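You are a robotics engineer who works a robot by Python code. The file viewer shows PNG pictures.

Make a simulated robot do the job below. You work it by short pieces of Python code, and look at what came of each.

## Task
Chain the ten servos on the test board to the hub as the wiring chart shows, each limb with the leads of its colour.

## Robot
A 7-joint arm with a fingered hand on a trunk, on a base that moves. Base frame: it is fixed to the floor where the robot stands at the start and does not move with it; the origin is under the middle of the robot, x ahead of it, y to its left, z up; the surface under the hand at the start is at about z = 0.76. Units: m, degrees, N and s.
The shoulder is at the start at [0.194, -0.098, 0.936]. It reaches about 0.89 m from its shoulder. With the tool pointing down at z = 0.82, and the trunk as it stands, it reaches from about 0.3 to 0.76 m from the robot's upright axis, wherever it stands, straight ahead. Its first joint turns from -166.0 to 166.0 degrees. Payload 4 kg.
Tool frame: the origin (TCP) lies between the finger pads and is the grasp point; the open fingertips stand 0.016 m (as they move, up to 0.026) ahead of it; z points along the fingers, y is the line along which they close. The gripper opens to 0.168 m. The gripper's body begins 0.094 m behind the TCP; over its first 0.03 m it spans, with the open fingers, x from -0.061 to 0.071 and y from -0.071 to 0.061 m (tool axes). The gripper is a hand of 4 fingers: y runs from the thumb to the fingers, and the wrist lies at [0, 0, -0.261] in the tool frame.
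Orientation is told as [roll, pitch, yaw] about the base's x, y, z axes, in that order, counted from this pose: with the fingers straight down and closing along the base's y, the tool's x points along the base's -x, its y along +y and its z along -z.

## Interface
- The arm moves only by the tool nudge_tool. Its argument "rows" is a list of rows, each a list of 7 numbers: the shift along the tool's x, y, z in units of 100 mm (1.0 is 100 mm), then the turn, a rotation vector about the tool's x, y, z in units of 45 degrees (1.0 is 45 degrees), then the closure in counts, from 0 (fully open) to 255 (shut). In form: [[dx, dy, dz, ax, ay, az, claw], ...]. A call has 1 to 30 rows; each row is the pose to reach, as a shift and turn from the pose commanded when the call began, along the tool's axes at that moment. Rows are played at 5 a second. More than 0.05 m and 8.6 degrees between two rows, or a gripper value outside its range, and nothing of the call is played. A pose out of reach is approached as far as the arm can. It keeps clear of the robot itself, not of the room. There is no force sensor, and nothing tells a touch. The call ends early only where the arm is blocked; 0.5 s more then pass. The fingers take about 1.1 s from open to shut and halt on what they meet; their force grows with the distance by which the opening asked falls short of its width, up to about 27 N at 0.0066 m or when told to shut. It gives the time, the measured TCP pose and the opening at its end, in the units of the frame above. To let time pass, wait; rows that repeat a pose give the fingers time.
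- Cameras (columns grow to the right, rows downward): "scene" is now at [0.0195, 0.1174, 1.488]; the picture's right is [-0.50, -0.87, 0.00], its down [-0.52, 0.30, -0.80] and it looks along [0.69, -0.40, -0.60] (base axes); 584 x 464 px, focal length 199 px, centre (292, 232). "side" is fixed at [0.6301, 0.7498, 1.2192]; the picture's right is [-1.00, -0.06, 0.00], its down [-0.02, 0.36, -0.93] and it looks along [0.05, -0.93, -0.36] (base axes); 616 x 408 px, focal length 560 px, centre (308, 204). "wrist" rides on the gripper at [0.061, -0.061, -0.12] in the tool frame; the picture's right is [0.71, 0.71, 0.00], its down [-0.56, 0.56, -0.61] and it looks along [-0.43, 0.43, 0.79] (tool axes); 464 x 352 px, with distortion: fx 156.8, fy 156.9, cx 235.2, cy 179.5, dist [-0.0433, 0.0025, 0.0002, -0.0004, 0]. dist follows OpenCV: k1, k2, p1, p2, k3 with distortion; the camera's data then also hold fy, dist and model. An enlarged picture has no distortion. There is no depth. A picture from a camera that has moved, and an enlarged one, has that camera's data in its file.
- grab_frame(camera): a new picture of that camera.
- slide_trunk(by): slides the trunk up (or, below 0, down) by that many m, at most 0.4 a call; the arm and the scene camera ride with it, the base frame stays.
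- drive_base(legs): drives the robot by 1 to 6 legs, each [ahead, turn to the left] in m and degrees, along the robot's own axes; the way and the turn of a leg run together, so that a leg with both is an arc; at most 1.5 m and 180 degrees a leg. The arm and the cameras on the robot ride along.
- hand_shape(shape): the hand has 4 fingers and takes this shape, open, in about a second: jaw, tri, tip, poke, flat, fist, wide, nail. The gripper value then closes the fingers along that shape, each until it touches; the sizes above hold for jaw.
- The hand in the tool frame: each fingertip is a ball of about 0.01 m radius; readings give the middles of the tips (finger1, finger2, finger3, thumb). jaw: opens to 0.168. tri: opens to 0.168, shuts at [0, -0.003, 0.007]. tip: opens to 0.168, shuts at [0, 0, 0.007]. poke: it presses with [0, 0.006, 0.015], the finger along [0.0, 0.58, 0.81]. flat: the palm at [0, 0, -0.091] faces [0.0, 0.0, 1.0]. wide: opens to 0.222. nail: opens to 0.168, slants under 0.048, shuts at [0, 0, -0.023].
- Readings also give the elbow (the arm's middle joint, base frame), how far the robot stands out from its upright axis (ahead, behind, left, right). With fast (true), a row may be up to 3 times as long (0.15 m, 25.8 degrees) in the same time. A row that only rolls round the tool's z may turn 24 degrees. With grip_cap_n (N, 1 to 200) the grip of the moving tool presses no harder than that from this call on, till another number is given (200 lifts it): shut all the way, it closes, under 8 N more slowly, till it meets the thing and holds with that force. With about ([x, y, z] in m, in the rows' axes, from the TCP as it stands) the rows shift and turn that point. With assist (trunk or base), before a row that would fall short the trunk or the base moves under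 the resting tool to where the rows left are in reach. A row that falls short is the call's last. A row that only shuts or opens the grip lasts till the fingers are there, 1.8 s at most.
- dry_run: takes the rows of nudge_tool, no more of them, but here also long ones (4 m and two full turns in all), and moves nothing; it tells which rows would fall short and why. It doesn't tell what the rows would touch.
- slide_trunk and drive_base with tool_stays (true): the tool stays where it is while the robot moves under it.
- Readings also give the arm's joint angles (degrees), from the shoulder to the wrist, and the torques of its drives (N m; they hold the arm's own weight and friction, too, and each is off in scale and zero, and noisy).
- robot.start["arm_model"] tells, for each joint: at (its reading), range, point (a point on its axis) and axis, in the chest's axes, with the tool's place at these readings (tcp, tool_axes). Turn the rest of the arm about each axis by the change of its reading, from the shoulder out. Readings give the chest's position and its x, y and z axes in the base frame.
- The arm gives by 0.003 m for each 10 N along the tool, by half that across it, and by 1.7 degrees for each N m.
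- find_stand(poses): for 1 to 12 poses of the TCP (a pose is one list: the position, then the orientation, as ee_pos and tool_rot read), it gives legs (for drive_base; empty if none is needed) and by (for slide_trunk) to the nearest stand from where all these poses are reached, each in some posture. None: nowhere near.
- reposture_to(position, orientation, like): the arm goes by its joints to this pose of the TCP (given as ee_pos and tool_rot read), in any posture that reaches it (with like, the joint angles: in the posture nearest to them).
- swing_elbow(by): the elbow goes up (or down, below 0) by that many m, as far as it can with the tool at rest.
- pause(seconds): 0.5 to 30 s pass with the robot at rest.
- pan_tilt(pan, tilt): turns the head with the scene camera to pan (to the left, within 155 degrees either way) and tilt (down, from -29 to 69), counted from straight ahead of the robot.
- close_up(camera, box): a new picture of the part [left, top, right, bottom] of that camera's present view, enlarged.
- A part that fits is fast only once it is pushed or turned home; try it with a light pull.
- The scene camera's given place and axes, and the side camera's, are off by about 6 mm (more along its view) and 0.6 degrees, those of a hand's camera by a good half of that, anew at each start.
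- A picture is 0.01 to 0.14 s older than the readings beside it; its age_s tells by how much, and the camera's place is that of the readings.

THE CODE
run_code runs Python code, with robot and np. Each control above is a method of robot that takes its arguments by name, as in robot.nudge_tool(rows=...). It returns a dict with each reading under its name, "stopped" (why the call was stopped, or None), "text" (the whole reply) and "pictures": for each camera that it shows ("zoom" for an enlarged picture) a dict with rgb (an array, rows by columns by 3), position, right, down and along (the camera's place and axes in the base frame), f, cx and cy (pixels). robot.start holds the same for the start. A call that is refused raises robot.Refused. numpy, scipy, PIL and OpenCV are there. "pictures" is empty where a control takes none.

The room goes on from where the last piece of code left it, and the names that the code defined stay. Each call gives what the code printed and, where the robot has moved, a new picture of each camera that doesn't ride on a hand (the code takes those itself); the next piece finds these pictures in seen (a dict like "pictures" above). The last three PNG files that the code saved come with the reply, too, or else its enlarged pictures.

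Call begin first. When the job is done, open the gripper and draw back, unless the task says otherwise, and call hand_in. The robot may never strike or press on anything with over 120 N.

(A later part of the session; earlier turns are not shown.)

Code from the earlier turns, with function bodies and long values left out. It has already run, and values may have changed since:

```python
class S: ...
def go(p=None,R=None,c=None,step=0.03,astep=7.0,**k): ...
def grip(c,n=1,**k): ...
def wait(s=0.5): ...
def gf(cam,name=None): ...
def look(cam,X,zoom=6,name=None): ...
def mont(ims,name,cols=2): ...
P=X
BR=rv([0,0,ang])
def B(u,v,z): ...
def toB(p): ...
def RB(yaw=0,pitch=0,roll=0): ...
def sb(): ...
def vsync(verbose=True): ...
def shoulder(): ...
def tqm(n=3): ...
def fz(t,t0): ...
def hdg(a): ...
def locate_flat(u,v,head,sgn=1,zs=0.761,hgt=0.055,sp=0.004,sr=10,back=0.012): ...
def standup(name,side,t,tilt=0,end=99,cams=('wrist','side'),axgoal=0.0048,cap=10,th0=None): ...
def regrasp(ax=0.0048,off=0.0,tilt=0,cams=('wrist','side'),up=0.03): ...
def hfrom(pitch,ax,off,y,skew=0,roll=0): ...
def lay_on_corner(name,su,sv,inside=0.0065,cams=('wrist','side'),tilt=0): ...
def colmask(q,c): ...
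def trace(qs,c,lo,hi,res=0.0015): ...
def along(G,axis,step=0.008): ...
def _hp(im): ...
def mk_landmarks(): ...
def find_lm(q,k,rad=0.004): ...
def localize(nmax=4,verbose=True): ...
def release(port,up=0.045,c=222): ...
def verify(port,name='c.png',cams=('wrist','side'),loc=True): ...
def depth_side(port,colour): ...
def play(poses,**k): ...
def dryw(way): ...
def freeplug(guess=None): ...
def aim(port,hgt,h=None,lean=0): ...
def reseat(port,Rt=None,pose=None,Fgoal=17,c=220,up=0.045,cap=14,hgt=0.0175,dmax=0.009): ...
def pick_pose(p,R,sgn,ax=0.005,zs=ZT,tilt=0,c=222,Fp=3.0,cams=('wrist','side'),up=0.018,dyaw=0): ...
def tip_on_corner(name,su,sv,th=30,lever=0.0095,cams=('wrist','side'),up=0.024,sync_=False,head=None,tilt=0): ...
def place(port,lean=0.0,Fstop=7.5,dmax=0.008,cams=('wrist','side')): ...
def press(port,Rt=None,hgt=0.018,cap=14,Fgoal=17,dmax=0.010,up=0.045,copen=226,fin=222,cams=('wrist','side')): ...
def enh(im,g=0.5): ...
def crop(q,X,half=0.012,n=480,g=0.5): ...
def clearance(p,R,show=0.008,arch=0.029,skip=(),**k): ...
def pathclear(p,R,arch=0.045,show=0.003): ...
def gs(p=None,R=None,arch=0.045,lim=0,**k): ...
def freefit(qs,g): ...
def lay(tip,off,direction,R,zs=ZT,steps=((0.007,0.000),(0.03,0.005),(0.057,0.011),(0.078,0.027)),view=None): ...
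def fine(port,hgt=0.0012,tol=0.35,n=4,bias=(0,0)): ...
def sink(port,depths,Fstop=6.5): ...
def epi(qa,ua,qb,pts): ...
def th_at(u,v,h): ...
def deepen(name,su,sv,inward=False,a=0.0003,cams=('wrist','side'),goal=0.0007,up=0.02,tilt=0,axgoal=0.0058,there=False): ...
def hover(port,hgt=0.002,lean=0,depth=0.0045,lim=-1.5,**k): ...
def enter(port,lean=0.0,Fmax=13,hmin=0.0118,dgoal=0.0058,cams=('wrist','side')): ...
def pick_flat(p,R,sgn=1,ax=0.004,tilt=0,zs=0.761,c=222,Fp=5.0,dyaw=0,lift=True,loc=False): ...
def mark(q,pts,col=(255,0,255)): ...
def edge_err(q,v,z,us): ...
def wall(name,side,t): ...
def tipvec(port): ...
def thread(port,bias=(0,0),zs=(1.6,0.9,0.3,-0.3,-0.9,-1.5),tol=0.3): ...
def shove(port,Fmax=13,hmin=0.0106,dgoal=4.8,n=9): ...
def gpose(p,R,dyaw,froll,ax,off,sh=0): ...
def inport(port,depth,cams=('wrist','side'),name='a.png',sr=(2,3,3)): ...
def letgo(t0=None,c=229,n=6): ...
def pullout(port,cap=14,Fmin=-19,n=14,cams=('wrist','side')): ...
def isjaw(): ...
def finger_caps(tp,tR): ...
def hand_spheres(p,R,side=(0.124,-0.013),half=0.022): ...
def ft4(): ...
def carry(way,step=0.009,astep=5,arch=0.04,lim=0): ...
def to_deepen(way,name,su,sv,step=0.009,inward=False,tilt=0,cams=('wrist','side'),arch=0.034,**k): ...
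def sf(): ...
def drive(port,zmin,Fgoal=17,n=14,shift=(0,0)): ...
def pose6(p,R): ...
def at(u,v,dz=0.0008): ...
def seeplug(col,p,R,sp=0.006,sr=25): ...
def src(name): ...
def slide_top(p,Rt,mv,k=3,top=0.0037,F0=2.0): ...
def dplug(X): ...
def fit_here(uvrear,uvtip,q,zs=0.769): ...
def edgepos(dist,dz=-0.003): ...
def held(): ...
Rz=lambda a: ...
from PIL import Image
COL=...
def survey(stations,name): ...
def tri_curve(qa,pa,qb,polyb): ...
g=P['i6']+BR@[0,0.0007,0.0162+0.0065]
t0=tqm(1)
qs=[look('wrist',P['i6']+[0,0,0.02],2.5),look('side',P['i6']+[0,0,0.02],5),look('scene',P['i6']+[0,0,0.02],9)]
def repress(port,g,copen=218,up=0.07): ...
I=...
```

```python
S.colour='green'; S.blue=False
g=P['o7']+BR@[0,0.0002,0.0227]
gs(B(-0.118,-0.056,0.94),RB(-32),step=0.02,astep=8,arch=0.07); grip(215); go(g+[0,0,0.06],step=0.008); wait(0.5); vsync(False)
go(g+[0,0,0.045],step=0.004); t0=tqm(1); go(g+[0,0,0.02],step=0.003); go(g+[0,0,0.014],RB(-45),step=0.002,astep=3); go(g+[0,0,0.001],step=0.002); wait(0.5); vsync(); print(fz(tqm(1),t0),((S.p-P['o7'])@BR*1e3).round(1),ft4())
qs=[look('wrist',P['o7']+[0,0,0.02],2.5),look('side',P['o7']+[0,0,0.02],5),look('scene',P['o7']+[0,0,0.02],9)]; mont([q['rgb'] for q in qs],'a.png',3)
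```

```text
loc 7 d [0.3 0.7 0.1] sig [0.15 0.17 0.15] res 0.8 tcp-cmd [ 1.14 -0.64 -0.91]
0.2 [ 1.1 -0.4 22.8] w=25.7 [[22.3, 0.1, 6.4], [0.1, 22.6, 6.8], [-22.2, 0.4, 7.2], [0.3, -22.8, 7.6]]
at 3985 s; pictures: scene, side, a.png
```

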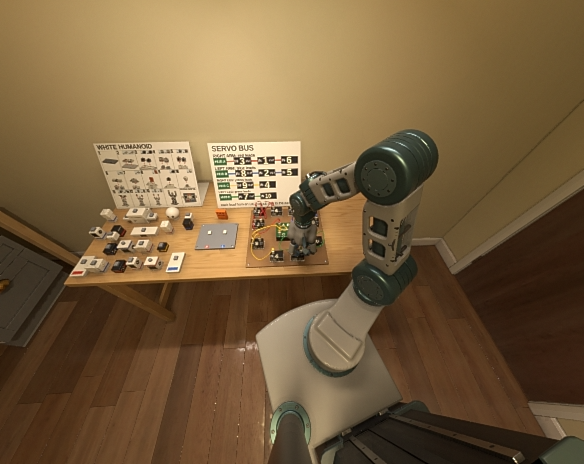

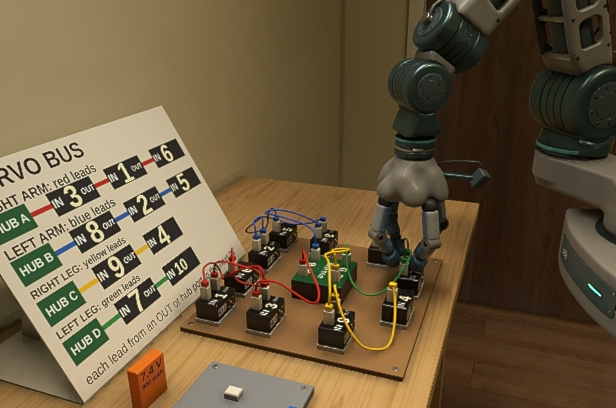

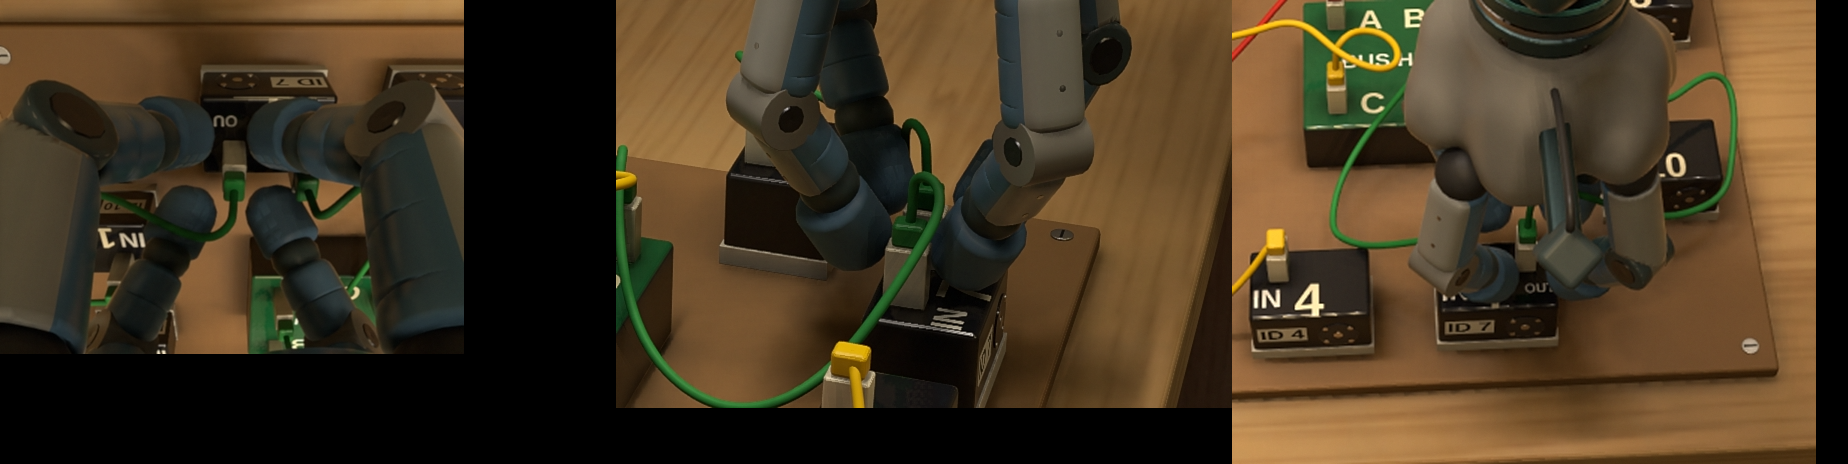

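```python
repress('o7',g,copen=208); grip(110)
u,v,_=toB(P['o7']); gs(B(u-0.005,v,0.905),RB(-90),step=0.01,astep=8,arch=0.06); gs(B(u-0.005,v,0.895),step=0.01,arch=0.06); wait(0.5)
verify('o7',name=None); I=S.ims; verify('i7',name=None,loc=False); I=I+S.ims; gs(S.cp+[0,0,0.03],step=0.01,arch=0.06)
survey([((-0.13,-0.042),['i7','o7'])],'b.png'); mont(I,'a.png',4)
```

```text
[-0.  -0.3 23.8] w=7.5 [[15.3, 0.1, 7.0], [-0.2, 15.4, 8.6], [-13.7, 0.0, 7.8], [-0.1, -12.9, 6.9]]
[(3.5, [-0.1, 0.0, 23.4]), (6.4, [-0.1, -0.0, 23.3]), (9.1, [-0.1, 0.0, 23.1]), (11.8, [-0.0, 0.1, 23.0]), (14.6, [-0.0, 0.1, 22.7]), (13.7, [0.2, 0.0, 22.6]), (17.0, [0.1, 0.1, 22.5])] w=7.4 [[15.3, 0.1, 7.0], [0.3, 15.3, 6.8], [-13.8, 0.6, 6.0], [0.3, -11.4, 7.1]]
ease [15.9, 12.8, 10.2, 9.8, 6.2]
verify [0.38, 0.26]  o7: tip du -0.04 dv 1.23 dz -6.56 mm; tilt about u 1.3 v -0.0 yaw -1.9
verify [0.25, 0.38]  i7: tip du 0.08 dv -0.18 dz -7.07 mm; tilt about u -0.8 v -0.3 yaw 0.3
verify [0.36, 0.38]  i7: tip du 0.07 dv -0.05 dz -6.91 mm; tilt about u -1.2 v -0.5 yaw -1.0
verify [0.37, 0.25]  o7: tip du -0.27 dv 1.50 dz -6.58 mm; tilt about u 1.8 v 0.5 yaw 0.4
at 4014 s; pictures: scene, side, b.png, a.png
```

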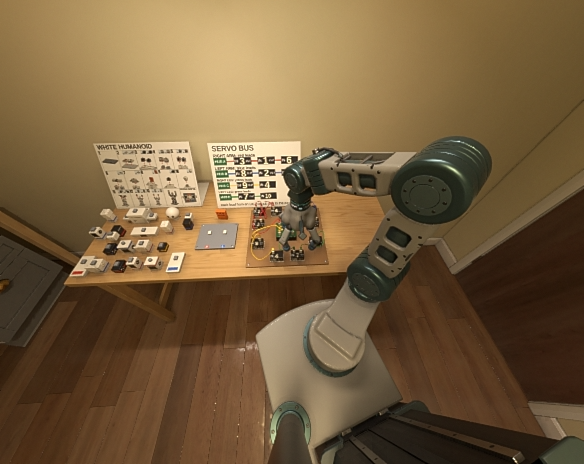

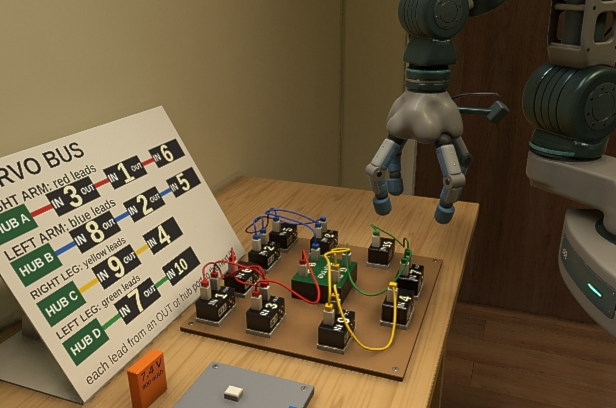

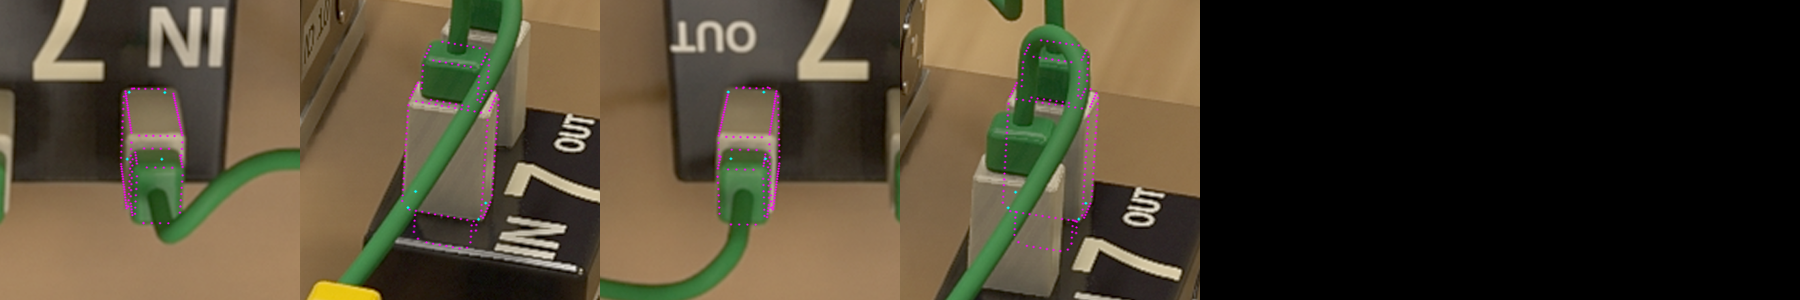

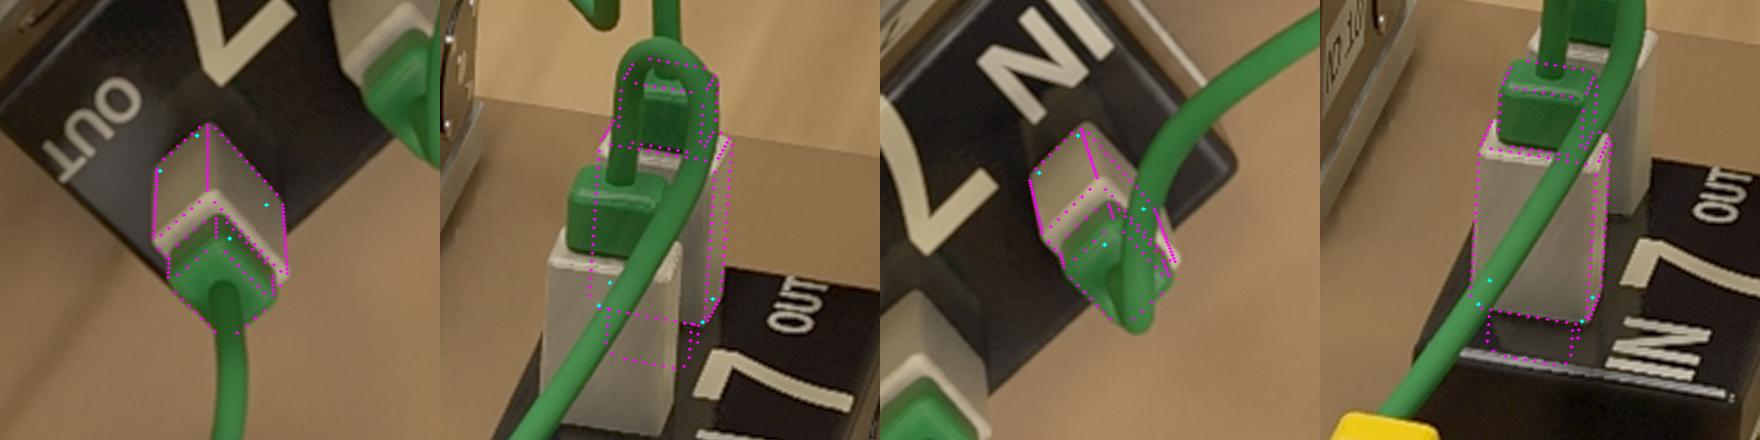

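```python
go(B(-0.13,-0.05,1.02),step=0.015); grip(0,grip_cap_n=200); go(B(-0.14,-0.30,1.08),RB(-45),step=0.02); wait(2); sb(); print(ft4())
s0=robot.start['pictures']['side']['rgb']; s1=gf('side')['rgb']; mont([s0,s1],'a.png',2)
c0=robot.start['pictures']['scene']['rgb']; q=look('scene',B(0.0,0.35,0.8),2.2); mont([c0,q['rgb']],'b.png',2)
b=look('scene',B(0,0,0.8),4.6); Image.fromarray(b['rgb']).resize((1168,928),Image.LANCZOS).save('c.png')
```

```text
t 4022.2 B [-0.1398 -0.3004  1.0811] cmdB [-0.14 -0.3   1.08] rotB [  0.3  -0.2 -44.9] w 0.1676 q [86.5, -61.4, -13.9, 105.4, -2.0, 88.1, -51.1]
w=167.6 [[94.4, -0.1, 6.5], [0.6, 93.4, 6.6], [-93.0, -0.4, 6.7], [-0.5, -93.5, 7.4]]
at 4022 s; pictures: scene, side, a.png, b.png, c.png
```

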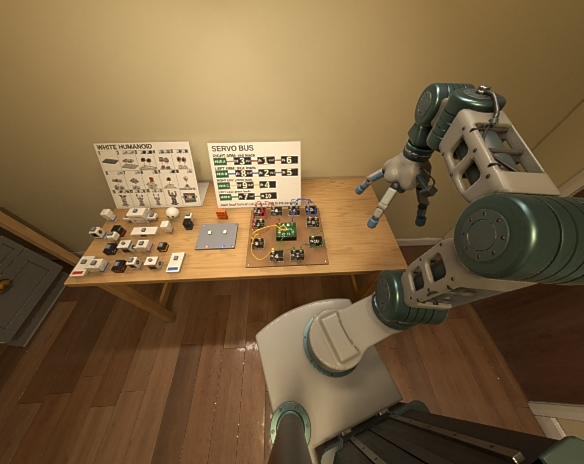

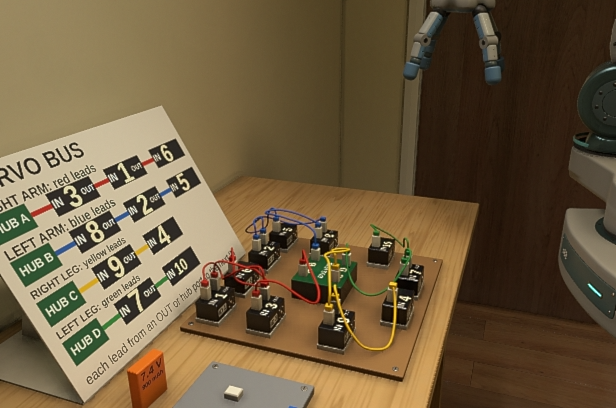

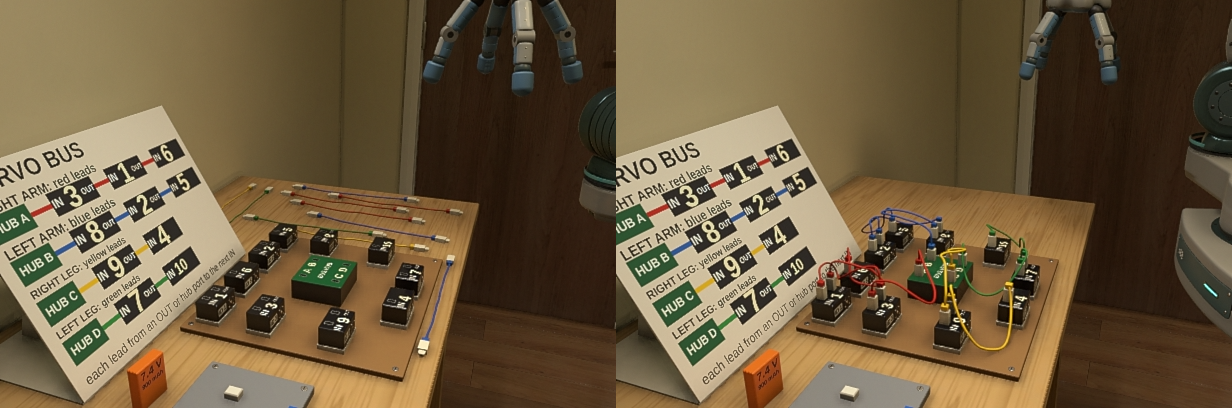

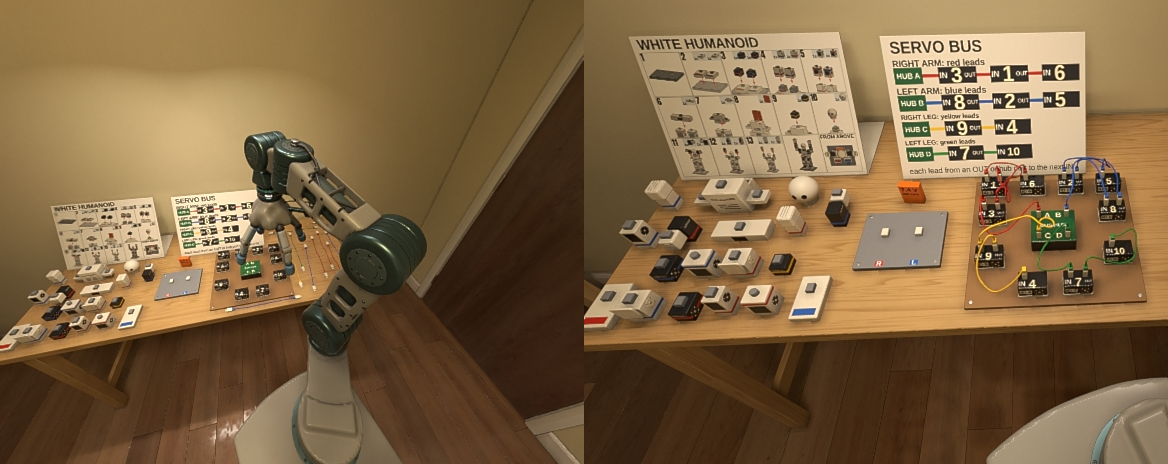

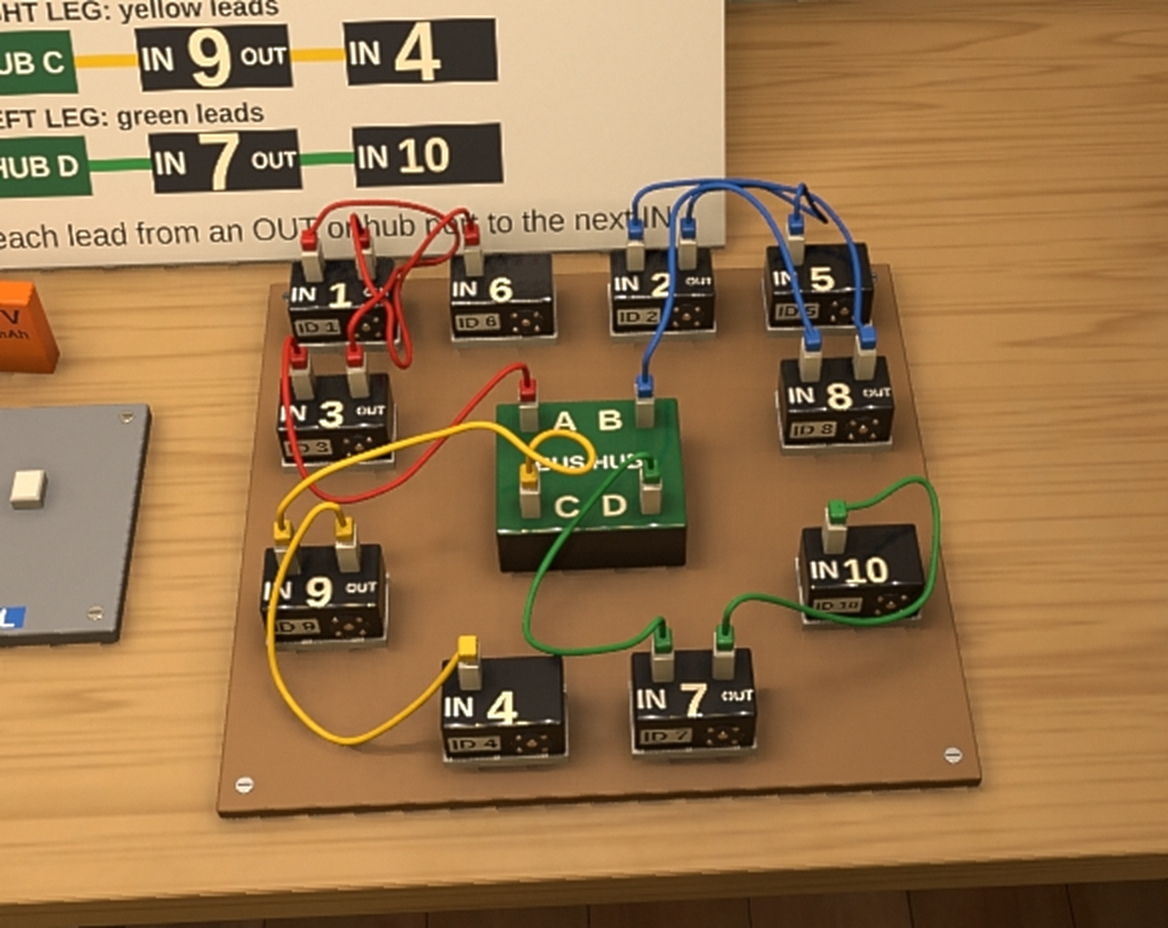

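Request:
hand_in()

```text
Handed in.
```

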